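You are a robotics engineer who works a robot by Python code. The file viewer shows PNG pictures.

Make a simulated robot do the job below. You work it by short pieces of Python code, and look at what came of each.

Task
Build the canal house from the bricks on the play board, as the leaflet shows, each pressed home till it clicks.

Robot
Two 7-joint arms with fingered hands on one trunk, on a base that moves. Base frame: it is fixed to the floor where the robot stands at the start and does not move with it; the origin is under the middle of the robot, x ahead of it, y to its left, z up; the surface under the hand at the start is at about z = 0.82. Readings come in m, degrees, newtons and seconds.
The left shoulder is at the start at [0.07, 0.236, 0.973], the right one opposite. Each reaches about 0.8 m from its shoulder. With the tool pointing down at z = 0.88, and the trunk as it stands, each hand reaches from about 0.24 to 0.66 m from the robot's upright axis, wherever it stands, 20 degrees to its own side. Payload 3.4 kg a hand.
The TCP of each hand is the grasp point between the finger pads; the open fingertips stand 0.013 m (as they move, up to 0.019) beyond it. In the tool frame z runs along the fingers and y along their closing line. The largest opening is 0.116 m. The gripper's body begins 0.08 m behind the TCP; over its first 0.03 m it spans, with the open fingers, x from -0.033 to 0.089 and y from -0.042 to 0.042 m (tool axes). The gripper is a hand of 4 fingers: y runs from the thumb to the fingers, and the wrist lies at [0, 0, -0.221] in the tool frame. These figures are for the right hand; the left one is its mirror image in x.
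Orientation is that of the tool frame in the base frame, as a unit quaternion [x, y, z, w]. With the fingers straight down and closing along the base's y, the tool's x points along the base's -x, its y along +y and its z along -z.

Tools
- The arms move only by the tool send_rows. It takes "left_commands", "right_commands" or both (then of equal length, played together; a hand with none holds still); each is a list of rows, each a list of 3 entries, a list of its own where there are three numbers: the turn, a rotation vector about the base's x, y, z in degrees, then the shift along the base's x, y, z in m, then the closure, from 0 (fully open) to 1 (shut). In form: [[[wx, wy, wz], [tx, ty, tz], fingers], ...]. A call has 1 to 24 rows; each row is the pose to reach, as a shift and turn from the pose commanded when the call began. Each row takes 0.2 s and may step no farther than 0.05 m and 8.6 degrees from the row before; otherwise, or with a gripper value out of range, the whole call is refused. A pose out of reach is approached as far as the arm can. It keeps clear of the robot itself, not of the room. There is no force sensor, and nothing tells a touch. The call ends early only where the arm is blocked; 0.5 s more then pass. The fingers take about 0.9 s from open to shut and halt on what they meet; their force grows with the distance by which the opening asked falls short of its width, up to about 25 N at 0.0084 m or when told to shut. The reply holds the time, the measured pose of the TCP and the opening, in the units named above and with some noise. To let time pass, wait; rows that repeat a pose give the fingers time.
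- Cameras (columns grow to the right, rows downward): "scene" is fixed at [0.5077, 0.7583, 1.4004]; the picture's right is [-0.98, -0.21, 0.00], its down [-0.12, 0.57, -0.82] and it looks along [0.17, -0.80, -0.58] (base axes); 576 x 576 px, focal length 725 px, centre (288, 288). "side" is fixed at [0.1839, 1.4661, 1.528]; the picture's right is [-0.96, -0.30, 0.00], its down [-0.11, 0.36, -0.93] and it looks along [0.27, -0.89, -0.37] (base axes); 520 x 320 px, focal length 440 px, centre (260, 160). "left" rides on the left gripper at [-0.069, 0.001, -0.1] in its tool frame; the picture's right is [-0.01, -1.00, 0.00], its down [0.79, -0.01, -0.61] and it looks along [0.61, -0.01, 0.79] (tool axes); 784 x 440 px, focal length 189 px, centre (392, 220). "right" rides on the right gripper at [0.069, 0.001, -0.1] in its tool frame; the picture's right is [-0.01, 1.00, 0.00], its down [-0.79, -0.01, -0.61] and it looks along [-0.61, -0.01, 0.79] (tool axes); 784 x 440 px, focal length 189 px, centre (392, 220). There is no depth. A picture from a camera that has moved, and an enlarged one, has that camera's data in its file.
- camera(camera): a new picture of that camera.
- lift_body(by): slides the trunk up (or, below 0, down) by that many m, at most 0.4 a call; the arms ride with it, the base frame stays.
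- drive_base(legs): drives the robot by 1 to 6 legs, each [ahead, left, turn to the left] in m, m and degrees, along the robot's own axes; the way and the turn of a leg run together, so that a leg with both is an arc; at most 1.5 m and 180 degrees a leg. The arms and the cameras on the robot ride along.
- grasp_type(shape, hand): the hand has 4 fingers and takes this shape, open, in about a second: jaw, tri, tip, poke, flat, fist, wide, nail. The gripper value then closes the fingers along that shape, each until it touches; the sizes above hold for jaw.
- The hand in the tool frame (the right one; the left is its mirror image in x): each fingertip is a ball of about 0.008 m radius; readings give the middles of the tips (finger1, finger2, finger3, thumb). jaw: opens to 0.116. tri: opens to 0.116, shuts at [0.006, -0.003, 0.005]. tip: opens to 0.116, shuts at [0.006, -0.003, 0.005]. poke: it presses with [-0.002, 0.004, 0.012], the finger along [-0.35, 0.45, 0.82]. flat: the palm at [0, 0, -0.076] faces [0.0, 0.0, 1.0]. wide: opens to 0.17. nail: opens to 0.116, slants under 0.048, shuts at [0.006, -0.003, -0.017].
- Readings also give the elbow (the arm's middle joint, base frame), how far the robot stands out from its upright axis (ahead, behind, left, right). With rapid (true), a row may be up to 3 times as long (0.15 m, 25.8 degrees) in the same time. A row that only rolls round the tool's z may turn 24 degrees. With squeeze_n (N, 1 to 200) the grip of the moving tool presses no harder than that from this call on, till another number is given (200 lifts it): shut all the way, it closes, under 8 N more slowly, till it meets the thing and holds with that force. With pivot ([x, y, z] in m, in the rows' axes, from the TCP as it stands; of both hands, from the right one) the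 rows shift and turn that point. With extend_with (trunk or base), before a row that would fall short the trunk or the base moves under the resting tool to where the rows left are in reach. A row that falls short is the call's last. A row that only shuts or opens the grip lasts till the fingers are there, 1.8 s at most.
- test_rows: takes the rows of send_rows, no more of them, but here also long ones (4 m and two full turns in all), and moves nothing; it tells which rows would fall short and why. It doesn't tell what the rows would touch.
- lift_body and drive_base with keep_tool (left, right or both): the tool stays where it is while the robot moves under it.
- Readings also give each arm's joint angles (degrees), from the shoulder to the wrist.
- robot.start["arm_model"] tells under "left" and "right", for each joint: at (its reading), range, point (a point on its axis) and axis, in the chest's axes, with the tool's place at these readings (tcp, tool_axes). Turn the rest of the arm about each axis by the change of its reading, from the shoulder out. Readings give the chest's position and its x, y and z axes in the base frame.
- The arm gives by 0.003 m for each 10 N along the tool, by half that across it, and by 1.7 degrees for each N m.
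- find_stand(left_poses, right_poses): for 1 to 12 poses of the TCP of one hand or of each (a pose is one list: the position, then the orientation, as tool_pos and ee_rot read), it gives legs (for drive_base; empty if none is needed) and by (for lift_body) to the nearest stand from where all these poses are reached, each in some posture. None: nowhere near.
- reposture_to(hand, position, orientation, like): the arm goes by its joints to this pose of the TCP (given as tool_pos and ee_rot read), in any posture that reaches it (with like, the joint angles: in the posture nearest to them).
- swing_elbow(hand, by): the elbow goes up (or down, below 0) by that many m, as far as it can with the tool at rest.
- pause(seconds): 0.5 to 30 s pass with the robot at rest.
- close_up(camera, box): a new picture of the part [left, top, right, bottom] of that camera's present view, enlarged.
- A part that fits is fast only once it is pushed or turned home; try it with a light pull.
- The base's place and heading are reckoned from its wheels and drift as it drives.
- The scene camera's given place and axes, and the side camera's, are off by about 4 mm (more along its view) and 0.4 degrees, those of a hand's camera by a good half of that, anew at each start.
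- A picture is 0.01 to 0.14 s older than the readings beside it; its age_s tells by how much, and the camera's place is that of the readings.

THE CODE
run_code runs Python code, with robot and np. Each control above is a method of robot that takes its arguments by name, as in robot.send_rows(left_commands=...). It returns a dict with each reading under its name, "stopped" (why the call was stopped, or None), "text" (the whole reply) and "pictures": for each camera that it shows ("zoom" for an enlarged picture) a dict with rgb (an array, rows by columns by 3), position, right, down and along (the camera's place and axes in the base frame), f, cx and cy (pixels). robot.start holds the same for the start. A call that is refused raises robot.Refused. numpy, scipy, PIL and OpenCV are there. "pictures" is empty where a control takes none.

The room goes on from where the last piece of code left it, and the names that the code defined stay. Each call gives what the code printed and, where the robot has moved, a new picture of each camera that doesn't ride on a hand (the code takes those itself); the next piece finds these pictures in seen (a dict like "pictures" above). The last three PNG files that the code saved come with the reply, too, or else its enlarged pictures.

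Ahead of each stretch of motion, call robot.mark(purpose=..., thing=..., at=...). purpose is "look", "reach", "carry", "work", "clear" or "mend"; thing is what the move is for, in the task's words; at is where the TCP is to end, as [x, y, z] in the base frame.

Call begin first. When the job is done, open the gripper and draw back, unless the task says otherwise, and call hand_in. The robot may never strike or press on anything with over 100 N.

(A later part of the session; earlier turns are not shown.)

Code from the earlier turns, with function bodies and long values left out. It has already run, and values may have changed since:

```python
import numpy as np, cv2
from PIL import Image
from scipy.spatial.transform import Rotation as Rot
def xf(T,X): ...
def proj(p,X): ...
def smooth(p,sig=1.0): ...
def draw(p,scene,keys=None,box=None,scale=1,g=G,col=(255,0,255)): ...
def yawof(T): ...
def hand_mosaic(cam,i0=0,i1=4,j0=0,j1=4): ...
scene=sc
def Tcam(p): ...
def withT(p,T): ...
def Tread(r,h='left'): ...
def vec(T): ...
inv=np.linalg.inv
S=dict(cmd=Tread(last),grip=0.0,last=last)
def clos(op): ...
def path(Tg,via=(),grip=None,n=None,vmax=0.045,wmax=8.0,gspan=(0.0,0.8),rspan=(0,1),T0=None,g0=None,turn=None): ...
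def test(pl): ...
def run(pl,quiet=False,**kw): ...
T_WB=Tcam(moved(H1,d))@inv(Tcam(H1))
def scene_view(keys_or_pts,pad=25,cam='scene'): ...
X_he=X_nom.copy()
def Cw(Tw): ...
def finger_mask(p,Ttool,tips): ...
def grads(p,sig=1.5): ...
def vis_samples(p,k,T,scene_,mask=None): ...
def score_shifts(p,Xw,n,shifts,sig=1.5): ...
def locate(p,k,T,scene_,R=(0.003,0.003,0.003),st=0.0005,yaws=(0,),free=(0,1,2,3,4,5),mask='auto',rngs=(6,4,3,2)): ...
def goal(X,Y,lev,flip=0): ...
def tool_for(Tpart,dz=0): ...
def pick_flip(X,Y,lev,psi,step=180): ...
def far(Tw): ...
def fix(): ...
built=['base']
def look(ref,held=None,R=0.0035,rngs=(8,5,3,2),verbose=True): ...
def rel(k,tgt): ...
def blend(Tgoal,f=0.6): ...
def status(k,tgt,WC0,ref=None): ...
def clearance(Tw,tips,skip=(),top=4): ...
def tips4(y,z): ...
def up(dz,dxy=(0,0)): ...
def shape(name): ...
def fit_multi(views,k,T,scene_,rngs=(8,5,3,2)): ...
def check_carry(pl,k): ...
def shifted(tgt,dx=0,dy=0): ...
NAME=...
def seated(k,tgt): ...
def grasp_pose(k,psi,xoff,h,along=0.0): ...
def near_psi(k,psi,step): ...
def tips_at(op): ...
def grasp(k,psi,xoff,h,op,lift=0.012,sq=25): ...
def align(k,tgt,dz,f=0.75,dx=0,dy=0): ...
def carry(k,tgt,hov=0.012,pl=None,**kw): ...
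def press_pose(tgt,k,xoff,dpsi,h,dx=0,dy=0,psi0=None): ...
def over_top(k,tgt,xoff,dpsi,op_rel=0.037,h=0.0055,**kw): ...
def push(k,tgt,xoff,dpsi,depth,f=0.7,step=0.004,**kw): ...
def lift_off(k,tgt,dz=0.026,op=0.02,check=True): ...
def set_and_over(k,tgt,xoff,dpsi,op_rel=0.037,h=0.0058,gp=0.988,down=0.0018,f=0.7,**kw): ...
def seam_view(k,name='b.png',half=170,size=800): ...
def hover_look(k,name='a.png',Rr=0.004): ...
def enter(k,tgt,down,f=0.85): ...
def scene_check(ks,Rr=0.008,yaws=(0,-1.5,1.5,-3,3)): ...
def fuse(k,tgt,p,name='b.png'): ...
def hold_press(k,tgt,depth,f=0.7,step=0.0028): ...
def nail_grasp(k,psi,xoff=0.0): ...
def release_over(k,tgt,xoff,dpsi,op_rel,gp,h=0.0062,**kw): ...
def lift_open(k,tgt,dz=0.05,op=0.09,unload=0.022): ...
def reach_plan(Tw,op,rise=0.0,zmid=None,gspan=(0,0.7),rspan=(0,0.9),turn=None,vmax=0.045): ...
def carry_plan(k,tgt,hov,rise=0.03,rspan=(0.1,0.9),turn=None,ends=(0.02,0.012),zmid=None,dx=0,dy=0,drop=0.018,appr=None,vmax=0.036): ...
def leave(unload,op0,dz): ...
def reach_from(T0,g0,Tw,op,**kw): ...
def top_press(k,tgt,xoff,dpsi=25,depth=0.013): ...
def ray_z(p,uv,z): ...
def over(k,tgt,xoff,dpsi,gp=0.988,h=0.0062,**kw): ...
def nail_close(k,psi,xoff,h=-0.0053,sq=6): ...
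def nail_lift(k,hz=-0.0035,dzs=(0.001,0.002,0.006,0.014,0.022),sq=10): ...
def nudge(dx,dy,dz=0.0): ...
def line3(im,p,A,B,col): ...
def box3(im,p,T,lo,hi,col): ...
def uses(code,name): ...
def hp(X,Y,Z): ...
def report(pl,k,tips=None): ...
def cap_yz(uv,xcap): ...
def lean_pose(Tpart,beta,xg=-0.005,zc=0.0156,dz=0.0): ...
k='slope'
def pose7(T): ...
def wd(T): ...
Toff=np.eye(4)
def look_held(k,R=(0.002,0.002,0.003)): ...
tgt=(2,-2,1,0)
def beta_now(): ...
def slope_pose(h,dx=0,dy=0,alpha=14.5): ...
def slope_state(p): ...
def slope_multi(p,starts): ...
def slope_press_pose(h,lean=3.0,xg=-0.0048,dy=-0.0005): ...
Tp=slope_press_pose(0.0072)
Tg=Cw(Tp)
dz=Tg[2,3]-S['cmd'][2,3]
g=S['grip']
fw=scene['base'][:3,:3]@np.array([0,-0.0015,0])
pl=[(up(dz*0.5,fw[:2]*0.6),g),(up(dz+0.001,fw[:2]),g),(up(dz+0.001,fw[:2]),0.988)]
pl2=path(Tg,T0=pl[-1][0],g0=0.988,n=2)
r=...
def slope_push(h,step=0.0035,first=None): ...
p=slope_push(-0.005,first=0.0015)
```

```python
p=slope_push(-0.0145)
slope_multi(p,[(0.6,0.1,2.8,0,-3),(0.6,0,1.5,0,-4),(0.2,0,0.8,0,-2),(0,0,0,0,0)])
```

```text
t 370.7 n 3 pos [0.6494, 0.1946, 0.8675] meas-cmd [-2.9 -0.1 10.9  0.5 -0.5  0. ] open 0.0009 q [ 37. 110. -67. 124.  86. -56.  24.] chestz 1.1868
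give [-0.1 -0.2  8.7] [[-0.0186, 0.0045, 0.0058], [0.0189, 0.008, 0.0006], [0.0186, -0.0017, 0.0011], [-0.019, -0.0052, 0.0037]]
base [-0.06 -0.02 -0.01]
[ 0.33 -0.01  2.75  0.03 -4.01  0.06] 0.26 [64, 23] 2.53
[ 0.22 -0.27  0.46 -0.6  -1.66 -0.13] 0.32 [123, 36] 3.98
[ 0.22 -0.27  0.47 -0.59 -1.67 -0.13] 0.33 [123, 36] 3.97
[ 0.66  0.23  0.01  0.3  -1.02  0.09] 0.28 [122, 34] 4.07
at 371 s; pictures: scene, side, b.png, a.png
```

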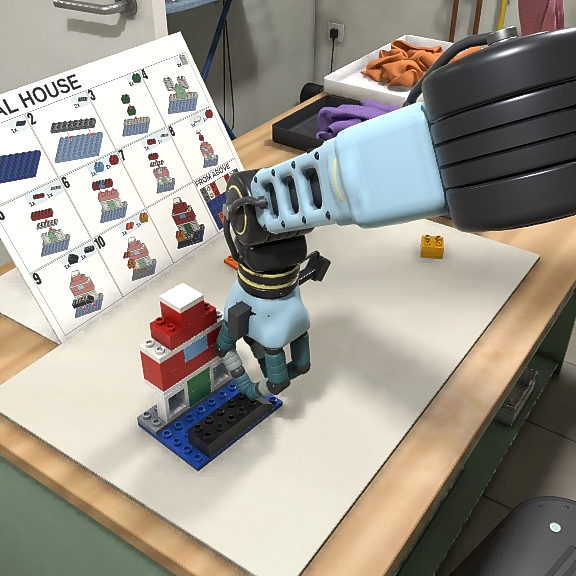

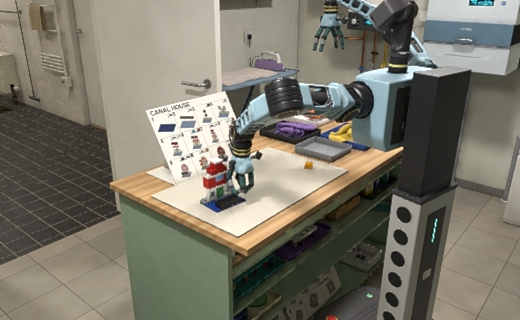

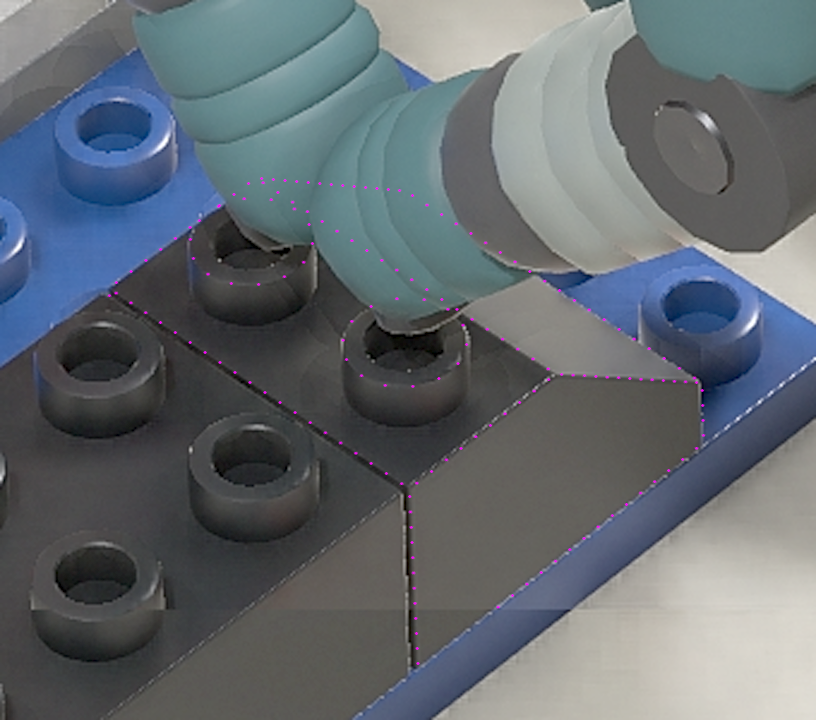

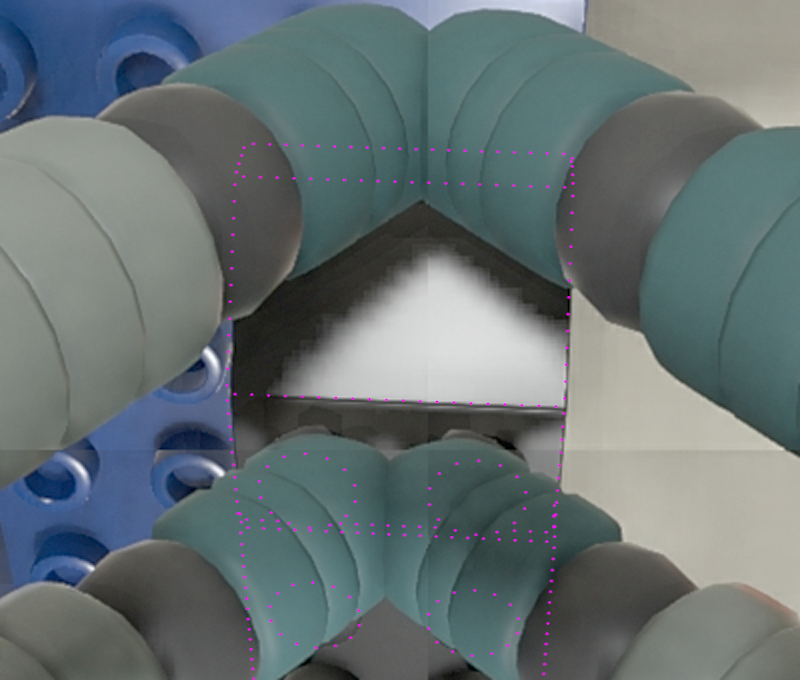

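```python
c=xf(goal(*tgt),np.array([[0,-0.0157,0.003]]))
Sv=scene_view(c,pad=25); uv=proj(Sv,c)[0].astype(int)
im=Sv['rgb'][max(uv[1]-90,0):uv[1]+90,max(uv[0]-110,0):uv[0]+110]
Image.fromarray((255*(im/255.)**0.55).astype(np.uint8)).resize((880,720),Image.LANCZOS).save('a.png')
```

```text
at 371 s; pictures: a.png
```

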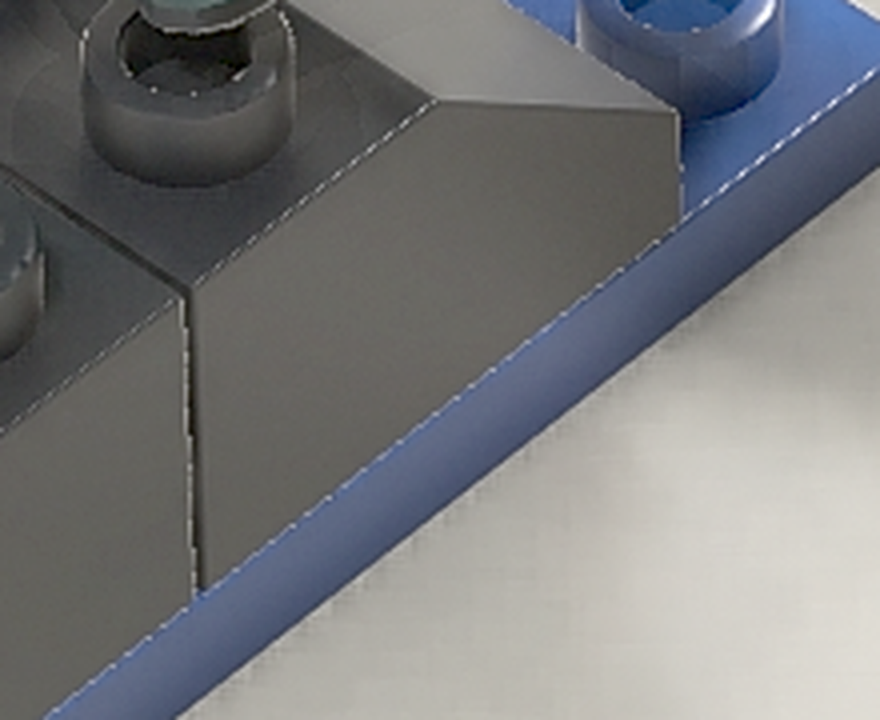

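```python
seated(k,tgt)
S['cmd0']=S['cmd'].copy(); S['W0']=S['WCfree']@S['cmd']
k='yellow'; psi=near_psi(k,-176,90); Tw=grasp_pose(k,psi,0.019,0.046); Tg=far(Tw)
g=S['grip']; fw=(scene['base'][:3,:3]@np.array([0.001,-0.003,0]))[:2]
pl0=[(up(0.008),g),(up(0.016),g),(up(0.025,fw),g)]; T0=pl0[-1][0]
e_=xf(inv(scene['base']),Tw[None,:3,3])[0]; print(e_,xf(inv(scene['base']),(S['WC']@T0)[None,:3,3]))
vias=[(0.075,-0.047,0.062),(0.15,-0.04,0.066),(0.27,-0.012,0.068),tuple(e_+[-0.022,0.002,0.016])]
pl1=path(Tg,via=[hp(*v) for v in vias],grip=clos(0.043),gspan=(0.25,0.6),rspan=(0.25,0.92),T0=T0,g0=g)
print(len(pl1),test(pl0+pl1).split('\n')[0]); print([wd(T) for T,_ in pl1])
cl=[clearance(S['WC']@T,tips_at(0.116*(1-g_)),top=1)[0] for T,g_ in pl0+pl1]; print(cl)
```

```text
[ 0.4577 -0.0127  0.046 ] [[ 0.0471 -0.0382  0.0556]]
13 every row is in reach
[0.319, 0.301, 0.282, 0.27, 0.268, 0.274, 0.284, 0.296, 0.31, 0.328, 0.346, 0.359, 0.362]
[(-0.5, 'slope'), (3.2, 'redC'), (6.2, 'redC'), (9.6, 'redC'), (15.9, 'whiteB'), (39.1, 'whiteB'), (76.5, 'whiteB'), (112.7, 'base'), (147.3, 'base'), (124.3, 'yellow'), (82.8, 'yellow'), (48.7, 'yellow'), (34.5, 'yellow'), (31.6, 'yellow'), (23.2, 'yellow'), (18.9, 'yellow')]
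at 371 s; pictures: scene, side
```

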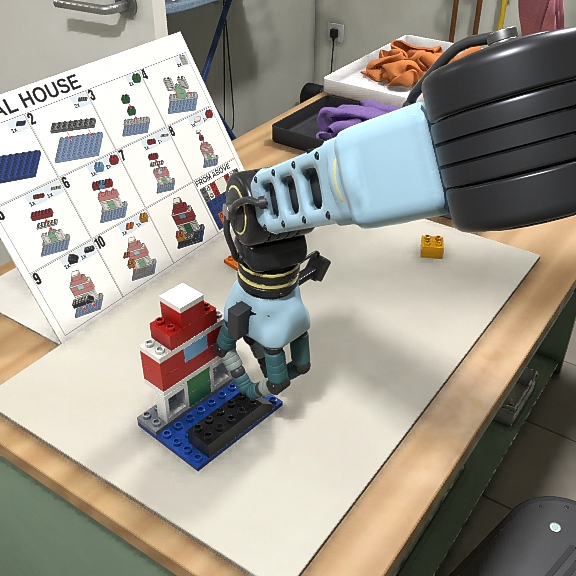

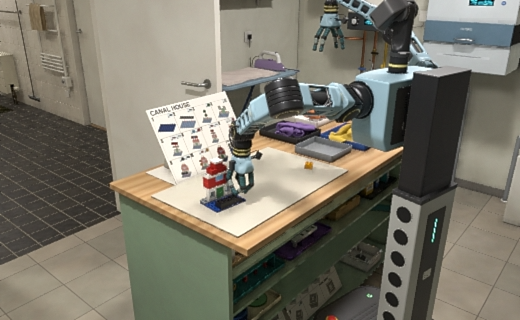

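```python
robot.mark(purpose='reach',thing=NAME[k],at=[float(v) for v in Tg[:3,3]-[0,0,0.027]])
r=run(pl0+pl1,squeeze_n=25); print(r['left_fingertips'],r['left_elbow'])
Sv=scene_check(['slope','black4']); Image.fromarray(draw(Sv,scene,keys=[],scale=0.6)).save('b.png')
def hover_solo(k):
    """no other parts in view: the arm's reading gives the hand's pose, the picture the part's place"""
    p=hand_mosaic('left',0,4,0,3); smooth(p); grads(p); W1=T_WB@Tread(S['last'])@Toff; p=withT(p,W1@X_he); p['mask']=finger_mask(p,W1,S['last']['left_fingertips'])
    T2,e,n=locate(p,k,scene[k],scene,R=(0.004,0.004,0.002),yaws=(0,-2,2),free=(0,1,2,5))
    print(k,'seen at',vec(inv(scene[k])@T2).round(2),round(e,2),n)
    D=scene[k]@inv(T2); W1=D@W1; mk=p['mask']; p=withT(p,W1@X_he); p['mask']=mk
    S['W']=W1; S['WC']=W1@inv(S['cmd']); S['pic']=p; fix(); print('in tool',((inv(W1)@scene[k])[:3,3]*1e3).round(1))
    Image.fromarray(draw(p,scene,box=[800,200,2400,1200],scale=0.6)).save('a.png'); return p
p=hover_solo(k)
```

```text
t 374.7 n 16 pos [0.4688, -0.178, 0.8739] meas-cmd [-3.2 -2.1  1.9  0.2  0.2  0.3] open 0.0413 q [  55.   27.  -73.  115.   61. -102.   29.] chestz 1.1881
[[-0.0195, 0.0292, 0.0059], [0.0195, 0.0291, 0.005], [0.0195, -0.0296, 0.0052], [-0.0197, -0.0287, 0.0053]] [0.5681, 0.1092, 1.0454]
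base moved [-0.03 -0.01  0.  ] 0.36 748
  slope height over seat mm 0.27 err 0.45 174
  black4 height over seat mm -0.04 err 0.38 428
yellow seen at [ 0.26  0.92 -0.4   0.    0.    0.14] 0.3 235
in tool [19.6 -1.9 46.5]
at 375 s; pictures: scene, side, b.png, a.png
```

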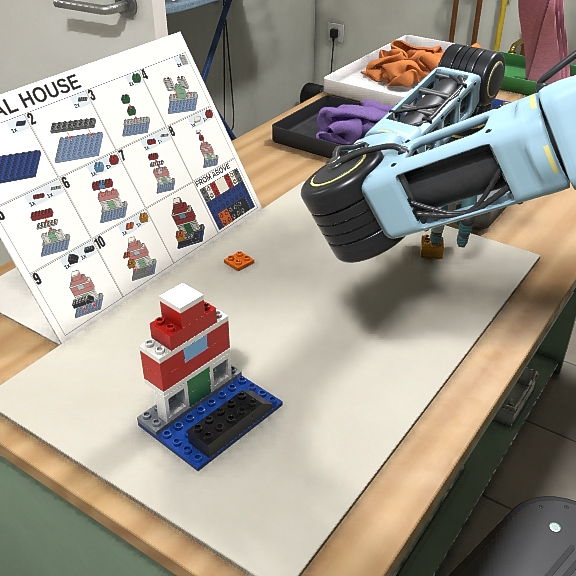

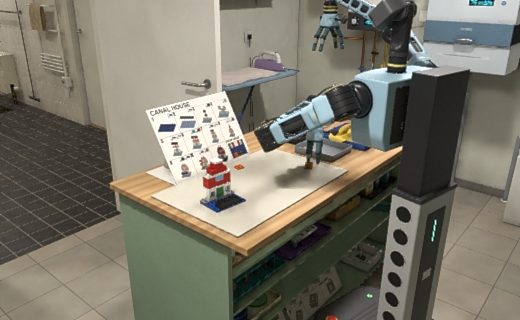

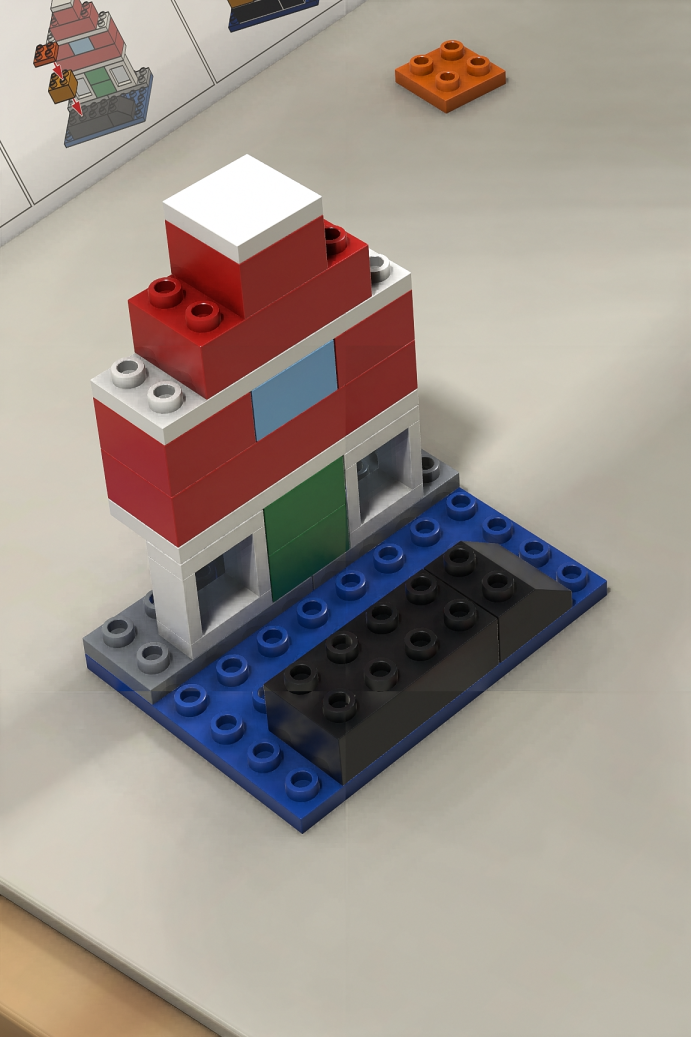

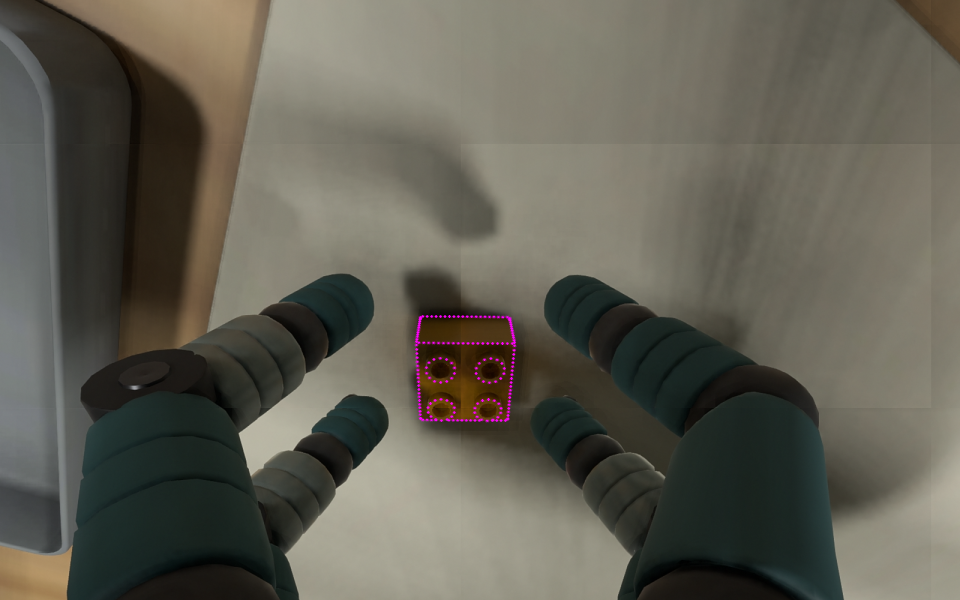

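```python
Tw=grasp_pose(k,near_psi(k,psi,90),0.019,0.0188); Tg=Cw(Tw)
r=run(path(Tg,n=4),quiet=True,squeeze_n=15)
r=run([(Tg,1.0)]); print(r['left_fingertips'])
S['hold']=inv(Tw)@scene[k]
robot.mark(purpose='carry',thing=NAME[k],at=[float(v) for v in up(0.015)[:3,3]])
r=run(path(up(0.015),n=2))
p=look_held(k)
im=draw(p,scene,box=[1250,500,1950,1100],scale=1.0); Image.fromarray((255*(im/255.)**0.6).astype(np.uint8)).save('a.png')
PSI=yawof(scene['base'])
tgt=(-2,-2,4,pick_flip(-2,-2,4,PSI-90,90)); print(tgt)
Th=tool_for(shifted(tgt,0,-0.002),0.012); Tg=far(Th); e_=xf(inv(scene['base']),Th[None,:3,3])[0]; print(e_)
vias=[(0.44,-0.012,0.05),(0.27,-0.014,0.072),(0.12,-0.06,0.082),tuple(e_+[0.022,-0.012,0.016])]
pl=path(Tg,via=[hp(*v) for v in vias],rspan=(0.05,0.7),vmax=0.044)
report(pl,k); print([wd(T) for T,_ in pl])
```

```text
t 381.1 n 1 pos [0.4709, -0.1732, 0.8448] meas-cmd [-1.5  0.8  0.6 -0.   0.   0. ] open 0.0066 q [ 53.  28. -76. 114.  58. -98.  28.] chestz 1.1881
[[-0.0187, 0.0073, 0.0046], [0.0193, 0.0188, 0.004], [0.0196, -0.0227, 0.0046], [-0.0192, -0.0028, 0.0036]]
t 382.0 n 2 pos [0.4697, -0.175, 0.8606] meas-cmd [-2.7 -1.   1.4 -0.2  0.   0. ] open 0.0066 q [  54.   28.  -74.  116.   59. -100.   28.] chestz 1.1881
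moved in hand [ 1.63 -1.49  1.32  0.35  0.11  0.08] 0.22 159
balls [[36.1, 8.8, 12.9], [-1.9, 20.4, 13.4], [-2.3, -21.1, 13.0], [36.5, -1.3, 14.0]] height 15.5 tilt [-0.72 -0.35]
(-2, -2, 4, 270)
[-0.0304 -0.0513  0.0551]
rows 16 every row is in reach
part [241.7, 232.7, 213.6, 190.4, 173.0, 163.3, 166.0, 133.5, 102.2, 73.1, 42.4, 29.2, 25.0, 18.5, 8.8, 4.7] 12.0
hand [(247.1, 'orange'), (239.2, 'orange'), (221.2, 'orange'), (199.1, 'orange'), (183.1, 'orange'), (173.9, 'orange'), (144.9, 'whiteB'), (109.8, 'whiteB'), (79.8, 'whiteB'), (58.2, 'whiteB'), (46.1, 'slope'), (38.4, 'slope'), (34.1, 'black4'), (27.6, 'black4'), (18.2, 'black4'), (14.5, 'black4')] (14.5, 'black4')
[0.36, 0.35, 0.335, 0.318, 0.303, 0.292, 0.281, 0.27, 0.265, 0.267, 0.281, 0.304, 0.331, 0.357, 0.373, 0.378]
at 384 s; pictures: scene, side, a.png
```

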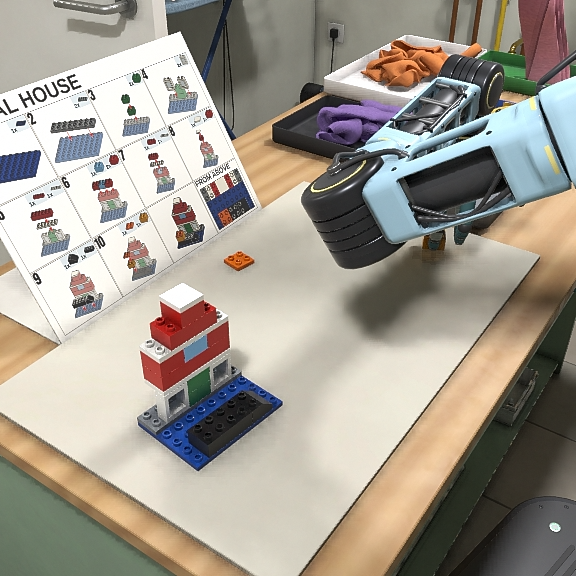

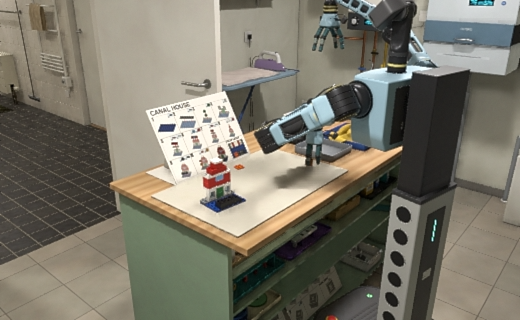

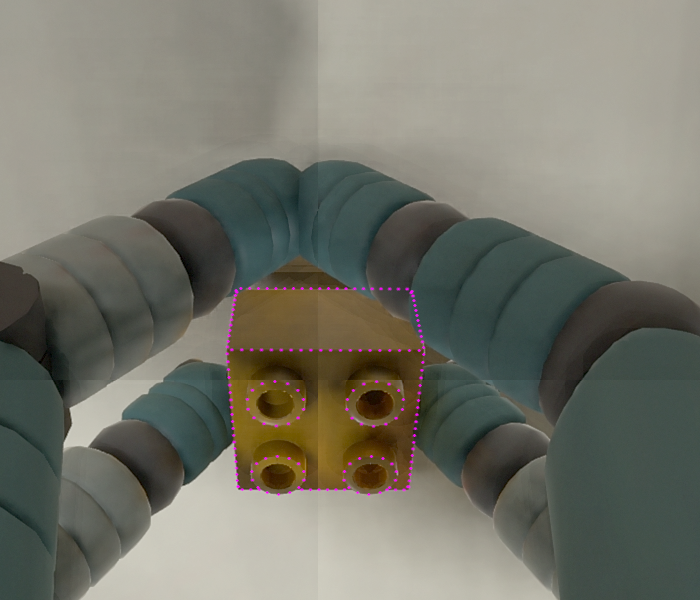

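```python
p=carry(k,tgt,pl=pl)
p=align(k,tgt,0.0058,f=0.85); fuse(k,tgt,p)
```

```text
t 388.5 n 16 pos [0.6723, 0.2716, 0.8842] meas-cmd [-3.   0.1  2.8 -0.1  0.2  0.1] open 0.0066 q [ 49. 113. -77. 112.  95. -62. -86.] chestz 1.1891
look: shift mm [ 1.36 -0.33 -2.33] deg [-0.1  -0.29  0.04] err 0.29 526 W [0.6775 0.2681 0.8838] 150.31 W-read [ 1.9 -0.5 -2. ]
held: moved in hand [-0.28  0.09 -0.24] hold [17.09 -1.4  17.24] err 0.29 158
rel [-1.33 -2.98 13.04  0.1  -0.47  0.01]
rel [-0.61 -0.18  4.34 -0.12  0.18 -0.02] hold [17.1 -1.4 17.3]
fused rel [-0.65 -0.11  4.29 -0.05  0.29  0.02] 0.25 [28, 160] base in scene view [-0.02  0.04  0.01]
at 394 s; pictures: scene, side, a.png, b.png
```

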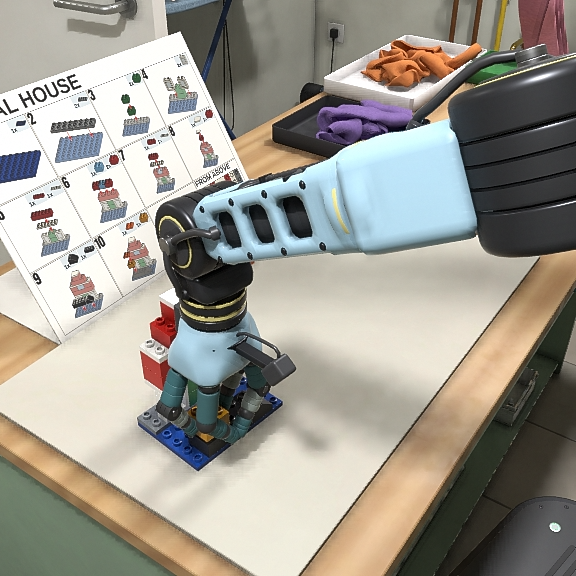

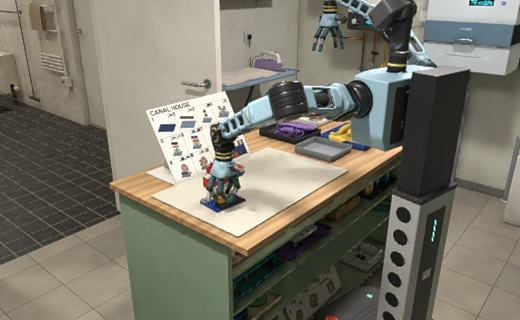

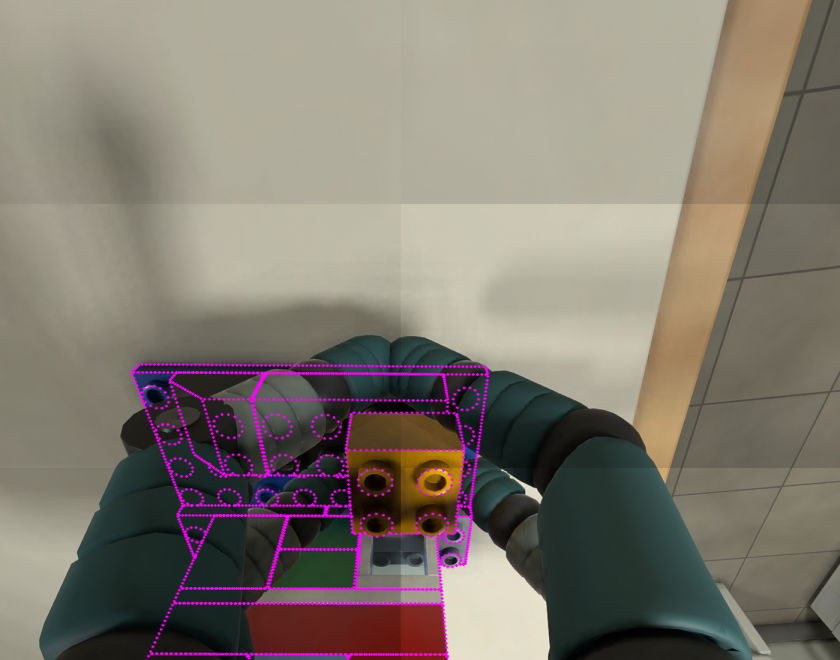

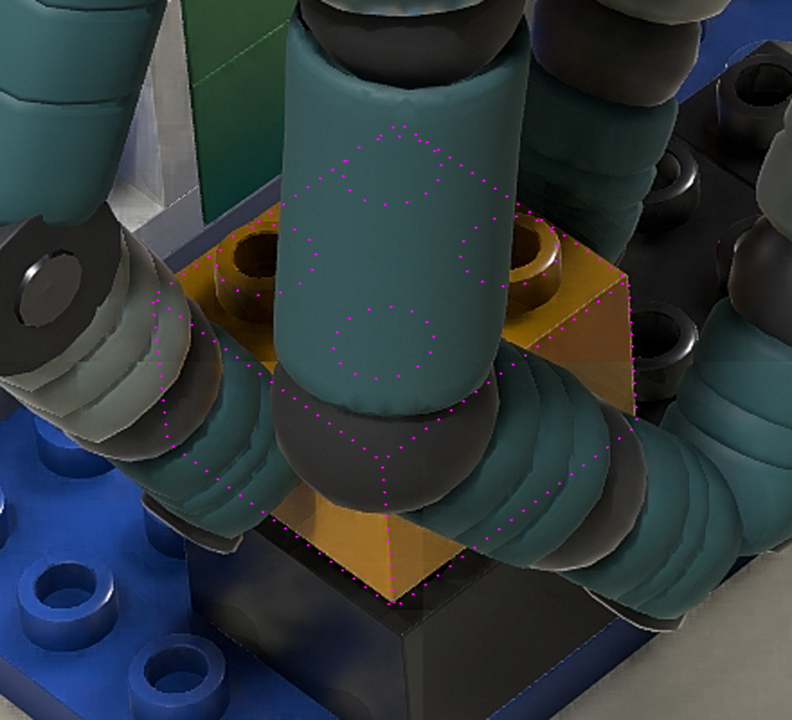

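```python
S['WCfree']=S['WC'].copy(); g=S['grip']
Td=blend(Cw(tool_for(goal(*tgt),0.0023)),1.0); z0=S['cmd'][2,3]; pl=[]
for s in (-0.2,0.45,1.0):
    T=Td.copy(); T[2,3]=z0+(Td[2,3]-z0)*s; pl.append((T,g))
run(pl,quiet=True); p=status(k,tgt,S['WCfree']); fuse(k,tgt,p)
```

```text
rel [ 0.14 -0.47  3.43 -0.44 -0.35 -0.08] give [-0.2  0.1  0.7] hold [16.9 -1.4 17. ] tips [[-0.0187, 0.0073, 0.0046], [0.0193, 0.0188, 0.004], [0.0196, -0.0227, 0.0046], [-0.0192, -0.0028, 0.0036]]
fused rel [ 0.09 -0.28  3.26 -0.34 -0.25  0.01] 0.3 [27, 156] base in scene view [-0.02  0.05 -0.  ]
at 399 s; pictures: scene, side, b.png
```

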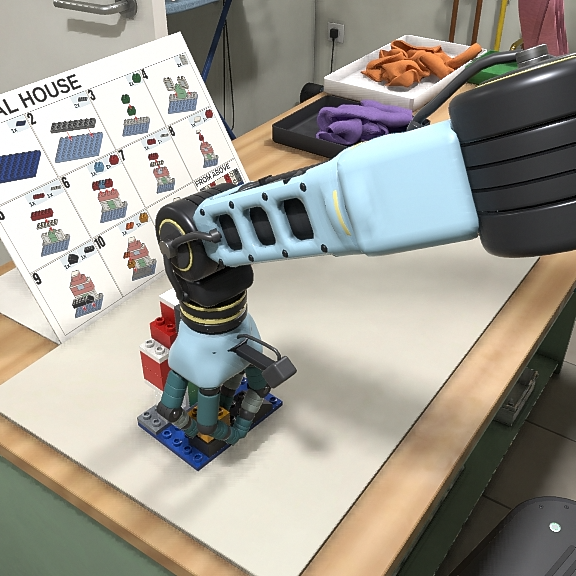

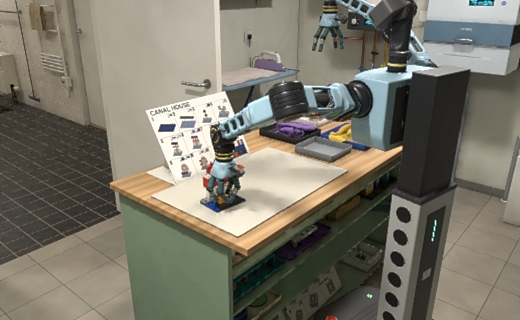

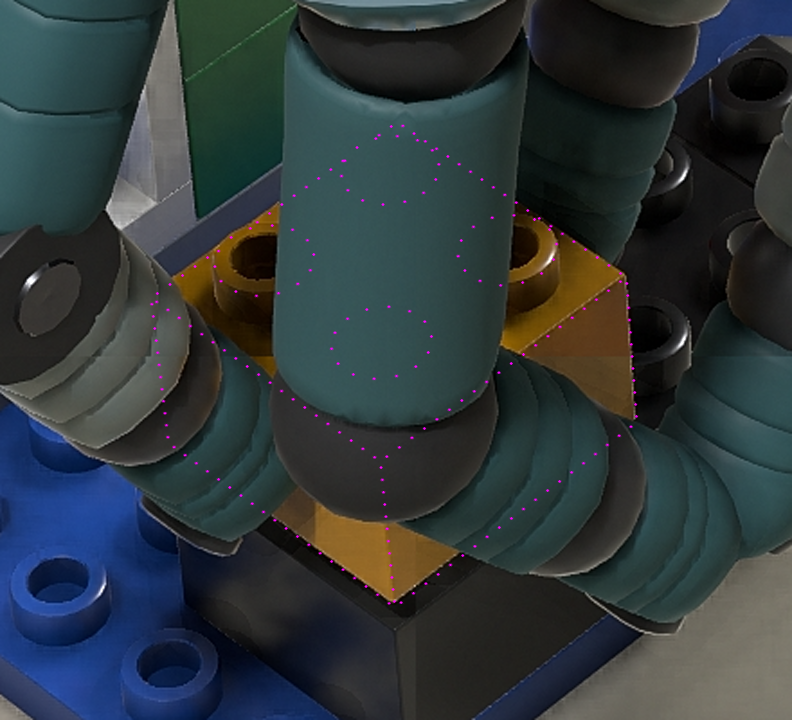

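```python
kwp=dict(psi0=yawof(scene['base'])-90)
print(clearance(press_pose(tgt,k,0.019,25,-0.005,**kwp),tips4(0.008,0.005),skip=[k]))
T1=up(0.0008); r=run([(T1,1.0),(T1,clos(0.040))],squeeze_n=25); print(r['left_fingertips'])
if min(abs(t[1]) for t in r['left_fingertips'])>0.026:
    p=over(k,tgt,0.019,25,**kwp)
    fuse(k,tgt,p)
    v=rel(k,tgt)
    if abs(v[0])<0.7 and abs(v[1])<0.7 and abs(v[5])<2 and v[2]<4:
        p=push(k,tgt,0.019,25,0.013,f=0.6,step=0.0035,**kwp); fuse(k,tgt,p)
```

```text
[(20.7, 'black4'), (20.9, 'lblue'), (20.9, 'whiteB'), (21.6, 'red4')]
t 402.4 n 2 pos [0.674, 0.2684, 0.8732] meas-cmd [-2.7 -0.3  0.2 -0.2 -0.2  0.1] open 0.0393 q [ 49. 112. -77. 112.  94. -60. -85.] chestz 1.1891
[[-0.0189, 0.0287, 0.0045], [0.0194, 0.0288, 0.0051], [0.0189, -0.0291, 0.0054], [-0.0184, -0.028, 0.0051]]
t 404.2 n 6 pos [0.6714, 0.2636, 0.8998] meas-cmd [-2.2  0.7  2.3  0.3  0.  -0. ] open 0.0004 q [ 48. 114. -73. 114.  96. -64. -59.] chestz 1.1891
[[-0.0196, 0.0076, 0.0048], [0.0185, 0.0099, 0.0036], [0.0192, -0.0077, 0.0044], [-0.0192, -0.0078, 0.0047]]
rel [-0.12  0.84  2.55  0.91  0.08 -0.39] 0.27 103 tool off [0.2 0.6 0.3]
fused rel [ 0.11  0.13  3.38 -0.1   0.04  0.22] 0.32 [133, 98] base in scene view [-0.03  0.1  -0.01]
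t 405.7 n 6 pos [0.6699, 0.2622, 0.8877] meas-cmd [-3.6 -0.3  9.7 -0.1 -1.   0.3] open 0.0 q [ 48. 114. -75. 114.  95. -61. -59.] chestz 1.1894
rel [ 0.03  0.22  0.11  0.52 -0.24 -0.32] 0.23 101 give [-0.4 -0.5  9.3] TCP over stud tops 11.5 [[-0.02, 0.0062, 0.0056], [0.0196, 0.0049, 0.0042], [0.019, -0.0033, 0.0043], [-0.019, -0.0039, 0.0043]]
fused rel [ 0.08 -0.05  0.16  0.12 -0.29 -0.07] 0.23 [121, 99] base in scene view [-0.04  0.09 -0.  ]
at 406 s; pictures: scene, side, a.png, b.png
```

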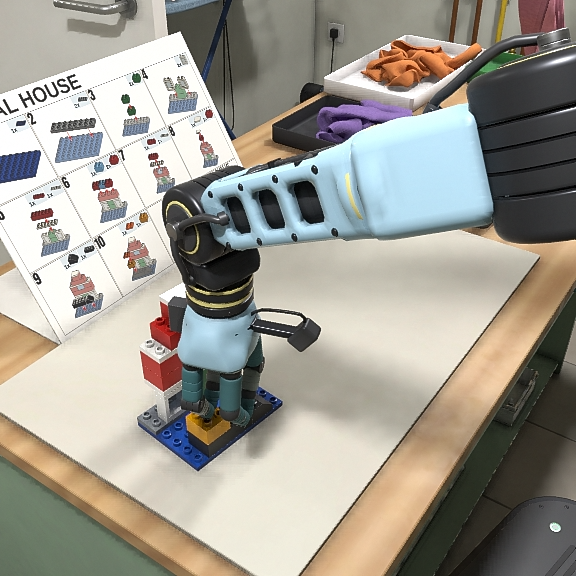

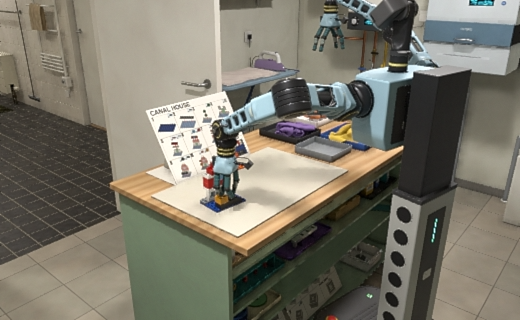

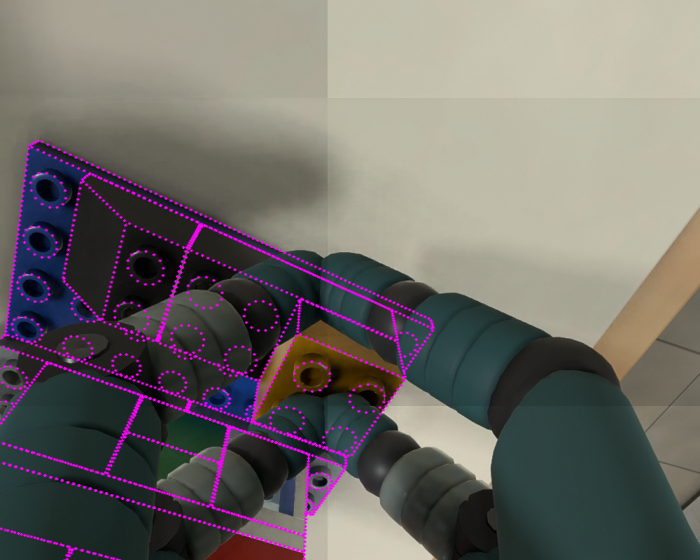

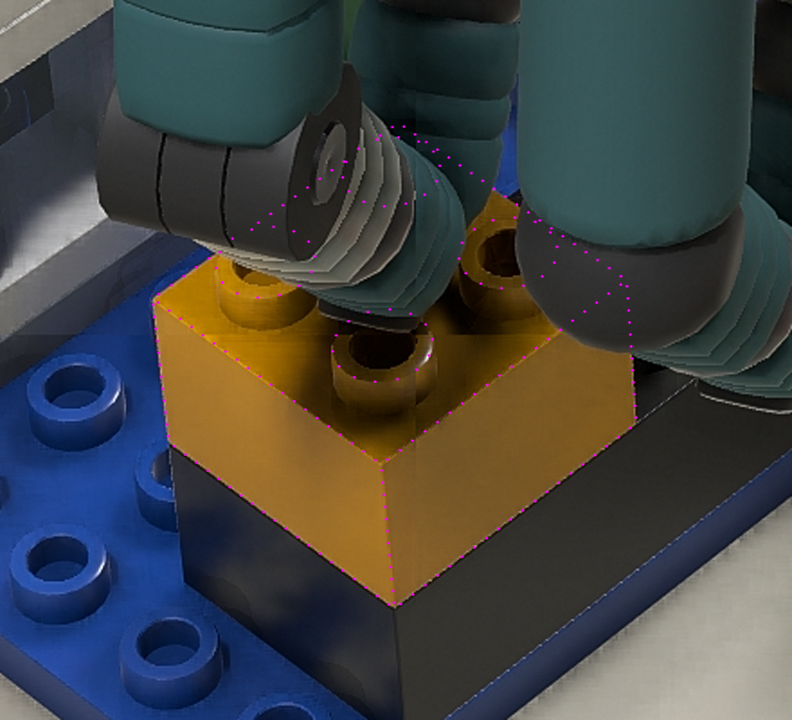

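```python
seated(k,tgt)
S['cmd0']=S['cmd'].copy(); S['W0']=S['WCfree']@S['cmd']
k='orange'; psi=near_psi(k,-214,90); Tw=grasp_pose(k,psi,0.019,0.018); Tg=far(Tw)
g=S['grip']; fw=(scene['base'][:3,:3]@np.array([0.008,-0.012,0]))[:2]
pl0=[(up(0.008),g),(up(0.016),g),(up(0.024),g),(up(0.03,fw*0.5),clos(0.04)),(up(0.033,fw),clos(0.10))]; T0=pl0[-1][0]
e_=xf(inv(scene['base']),Tw[None,:3,3])[0]; print(e_,xf(inv(scene['base']),(S['WC']@T0)[None,:3,3]))
vias=[(0.05,-0.068,0.083),(0.15,-0.025,0.078),(0.215,0.08,0.06),tuple(e_+[-0.003,-0.018,0.018])]
pl1=path(Tg,via=[hp(*v) for v in vias],grip=clos(0.042),gspan=(0.0,0.5),rspan=(0.1,0.9),T0=T0,g0=0.0)
print(len(pl1),test(pl0+pl1).split('\n')[0]); print([wd(T) for T,_ in pl1])
print([clearance(S['WC']@T,tips_at(0.116*(1-g_)),top=1)[0] for T,g_ in pl0+[(T0,0.0)]])
def tpn(g):
    op=0.116*(1-g); return tips4(op/2+0.005,np.interp(op,[0.042,0.07,0.116],[-0.015,0.0026,0.005]))
print([min(clearance(S['WC']@T,tpn(g_),top=1)[0],clearance(S['WC']@T,tpn(max(g_-0.3,0)),top=1)[0]) for T,g_ in pl1])
print(clearance(grasp_pose(k,psi,0.019,-0.005),tips4(0.026,-0.015),skip=[k]))
```

```text
[0.2356 0.1753 0.018 ] [[-0.0163 -0.0613  0.0843]]
12 every row is in reach
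[0.347, 0.325, 0.301, 0.29, 0.289, 0.303, 0.335, 0.374, 0.415, 0.454, 0.477, 0.483]
[(1.5, 'yellow'), (9.5, 'yellow'), (17.5, 'yellow'), (22.6, 'red4'), (26.6, 'red4'), (24.4, 'redC')]
[(28.4, 'redC'), (35.8, 'yellow'), (33.1, 'yellow'), (43.5, 'slope'), (43.9, 'whiteB'), (58.0, 'whiteB'), (77.3, 'whiteB'), (91.0, 'orange'), (56.6, 'orange'), (31.9, 'orange'), (23.2, 'orange'), (20.4, 'orange')]
[(53.0, 'leaflet'), (151.8, 'grayB'), (153.3, 'base'), (159.8, 'whiteA')]
at 406 s; pictures: scene, side
```

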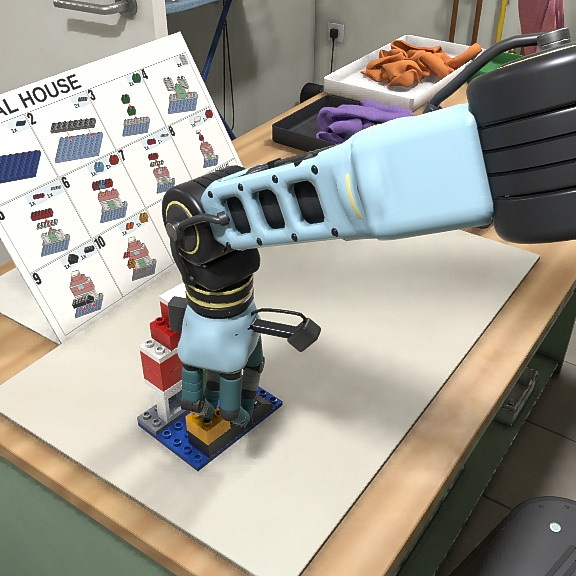

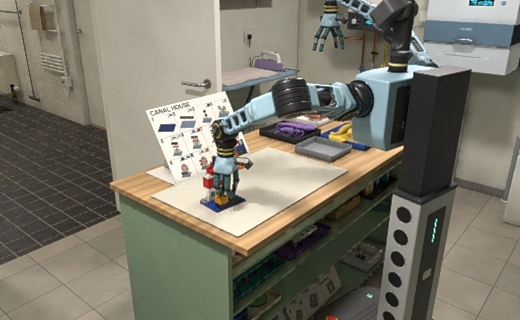

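```python
robot.mark(purpose='clear',thing=NAME['yellow'],at=[float(v) for v in T0[:3,3]])
run(pl0,quiet=True)
robot.mark(purpose='reach',thing=NAME[k],at=[float(v) for v in Tg[:3,3]-[0,0,0.023]])
shape('nail')
r=run(pl1); print(r['left_fingertips'],r['left_elbow'])
Sv=scene_check(['yellow','slope','black4']); Image.fromarray(draw(Sv,scene,keys=[],scale=0.6)).save('b.png')
p=hover_solo(k)
```

```text
nail 408.2 None [[-0.0187, 0.0656, 0.0053], [0.0192, 0.0658, 0.0059], [0.0187, -0.0659, 0.004], [-0.0194, -0.0656, 0.005]]
t 411.6 n 12 pos [0.7418, -0.0724, 0.848] meas-cmd [-1.7  1.3  3.3  0.1 -0.   0.2] open 0.0421 q [ 58.  46. -65.  82.  68. -88. -58.] chestz 1.191
[[-0.0192, 0.0268, -0.0151], [0.0191, 0.0269, -0.0149], [0.0196, -0.0265, -0.015], [-0.0192, -0.0271, -0.0152]] [0.5861, 0.1919, 1.0946]
base moved [ 0.01  0.07 -0.04] 0.36 676
  yellow height over seat mm 0.02 err 0.36 255
  slope height over seat mm 0.21 err 0.47 175
  black4 height over seat mm 0.1 err 0.54 267
orange seen at [ 2.05 -0.55  0.02  0.    0.   -0.06] 0.29 213
in tool [18.5  1.1 20.1]
at 412 s; pictures: scene, side, b.png, a.png
```

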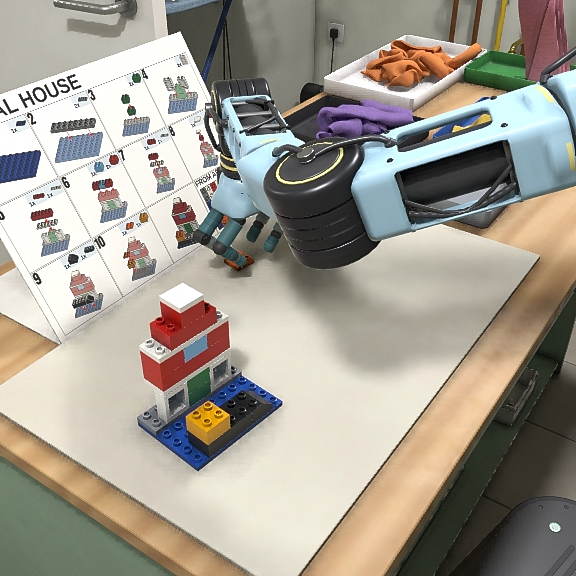

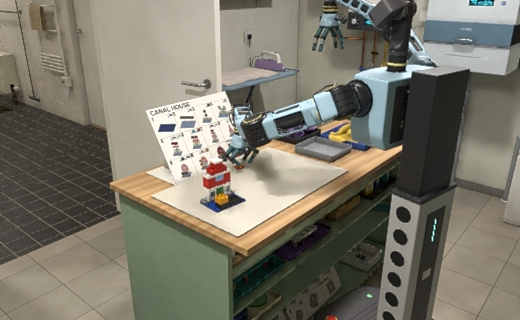

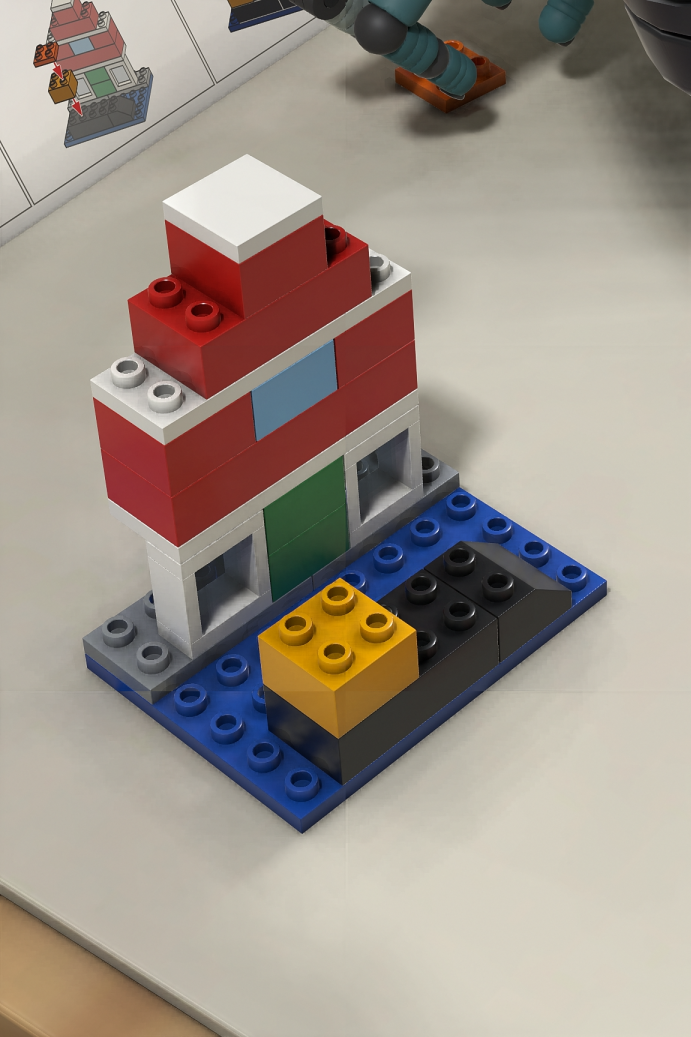

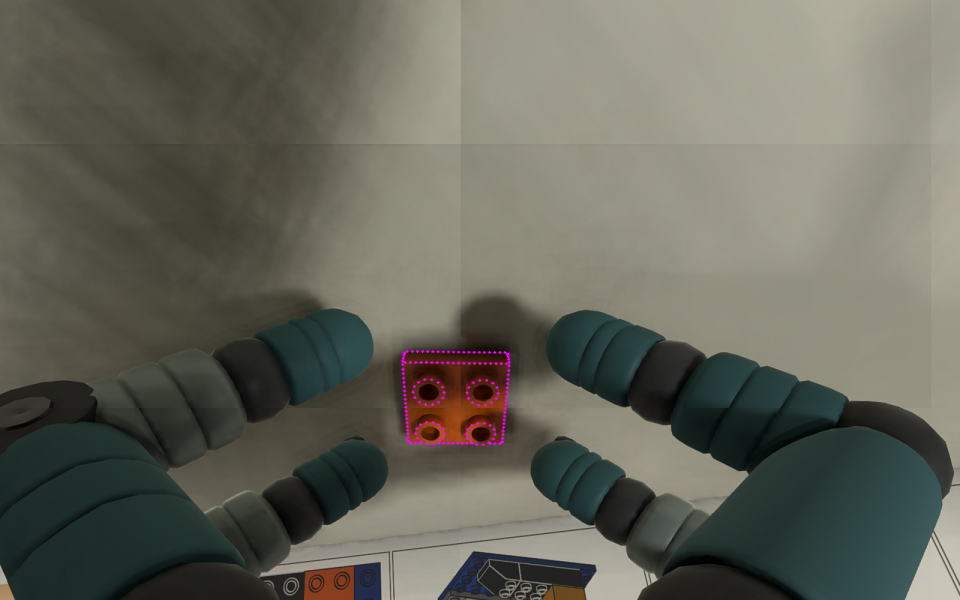

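```python
r=nail_close(k,psi,0.019,h=-0.005)
tp=r['left_fingertips']
if (tp[1][1]-tp[2][1])/2>0.0186:
    r=run([(up(dz),1.0) for dz in (0.001,0.0016,0.002)]); print(r['left_fingertips'])
p=hand_mosaic('left',0,4,0,3); im=p['rgb'][500:1100,1250:1950]; Image.fromarray((255*(im/255.)**0.6).astype(np.uint8)).save('a.png')
```

```text
t 412.8 n 4 pos [0.741, -0.0744, 0.822] meas-cmd [-1.5 -0.1  2.4  0.2  0.2 -0.1] open 0.0421 q [ 56.  45. -66.  79.  67. -85. -60.] chestz 1.191
[[-0.0192, 0.0268, -0.0151], [0.0191, 0.0269, -0.0149], [0.0196, -0.0265, -0.015], [-0.0192, -0.0271, -0.0152]]
t 413.6 n 1 pos [0.7405, -0.0746, 0.8216] meas-cmd [-2.  -0.3  2.  -0.1  0.1 -0.1] open 0.0236 q [ 56.  45. -66.  80.  67. -85. -60.] chestz 1.191
[[-0.018, 0.0195, -0.0166], [0.0188, 0.0194, -0.0172], [0.0188, -0.0216, -0.0177], [-0.019, -0.0198, -0.0172]]
t 414.8 n 3 pos [0.7399, -0.0742, 0.8224] meas-cmd [-2.6  0.1  0.8 -0.1  0.1 -0.1] open 0.005 q [ 56.  45. -66.  80.  67. -85. -59.] chestz 1.191
[[-0.0193, 0.0073, -0.0171], [0.0199, 0.0184, -0.0181], [0.0191, -0.0192, -0.0191], [-0.0189, -0.0064, -0.0176]]
at 415 s; pictures: scene, side, a.png
```

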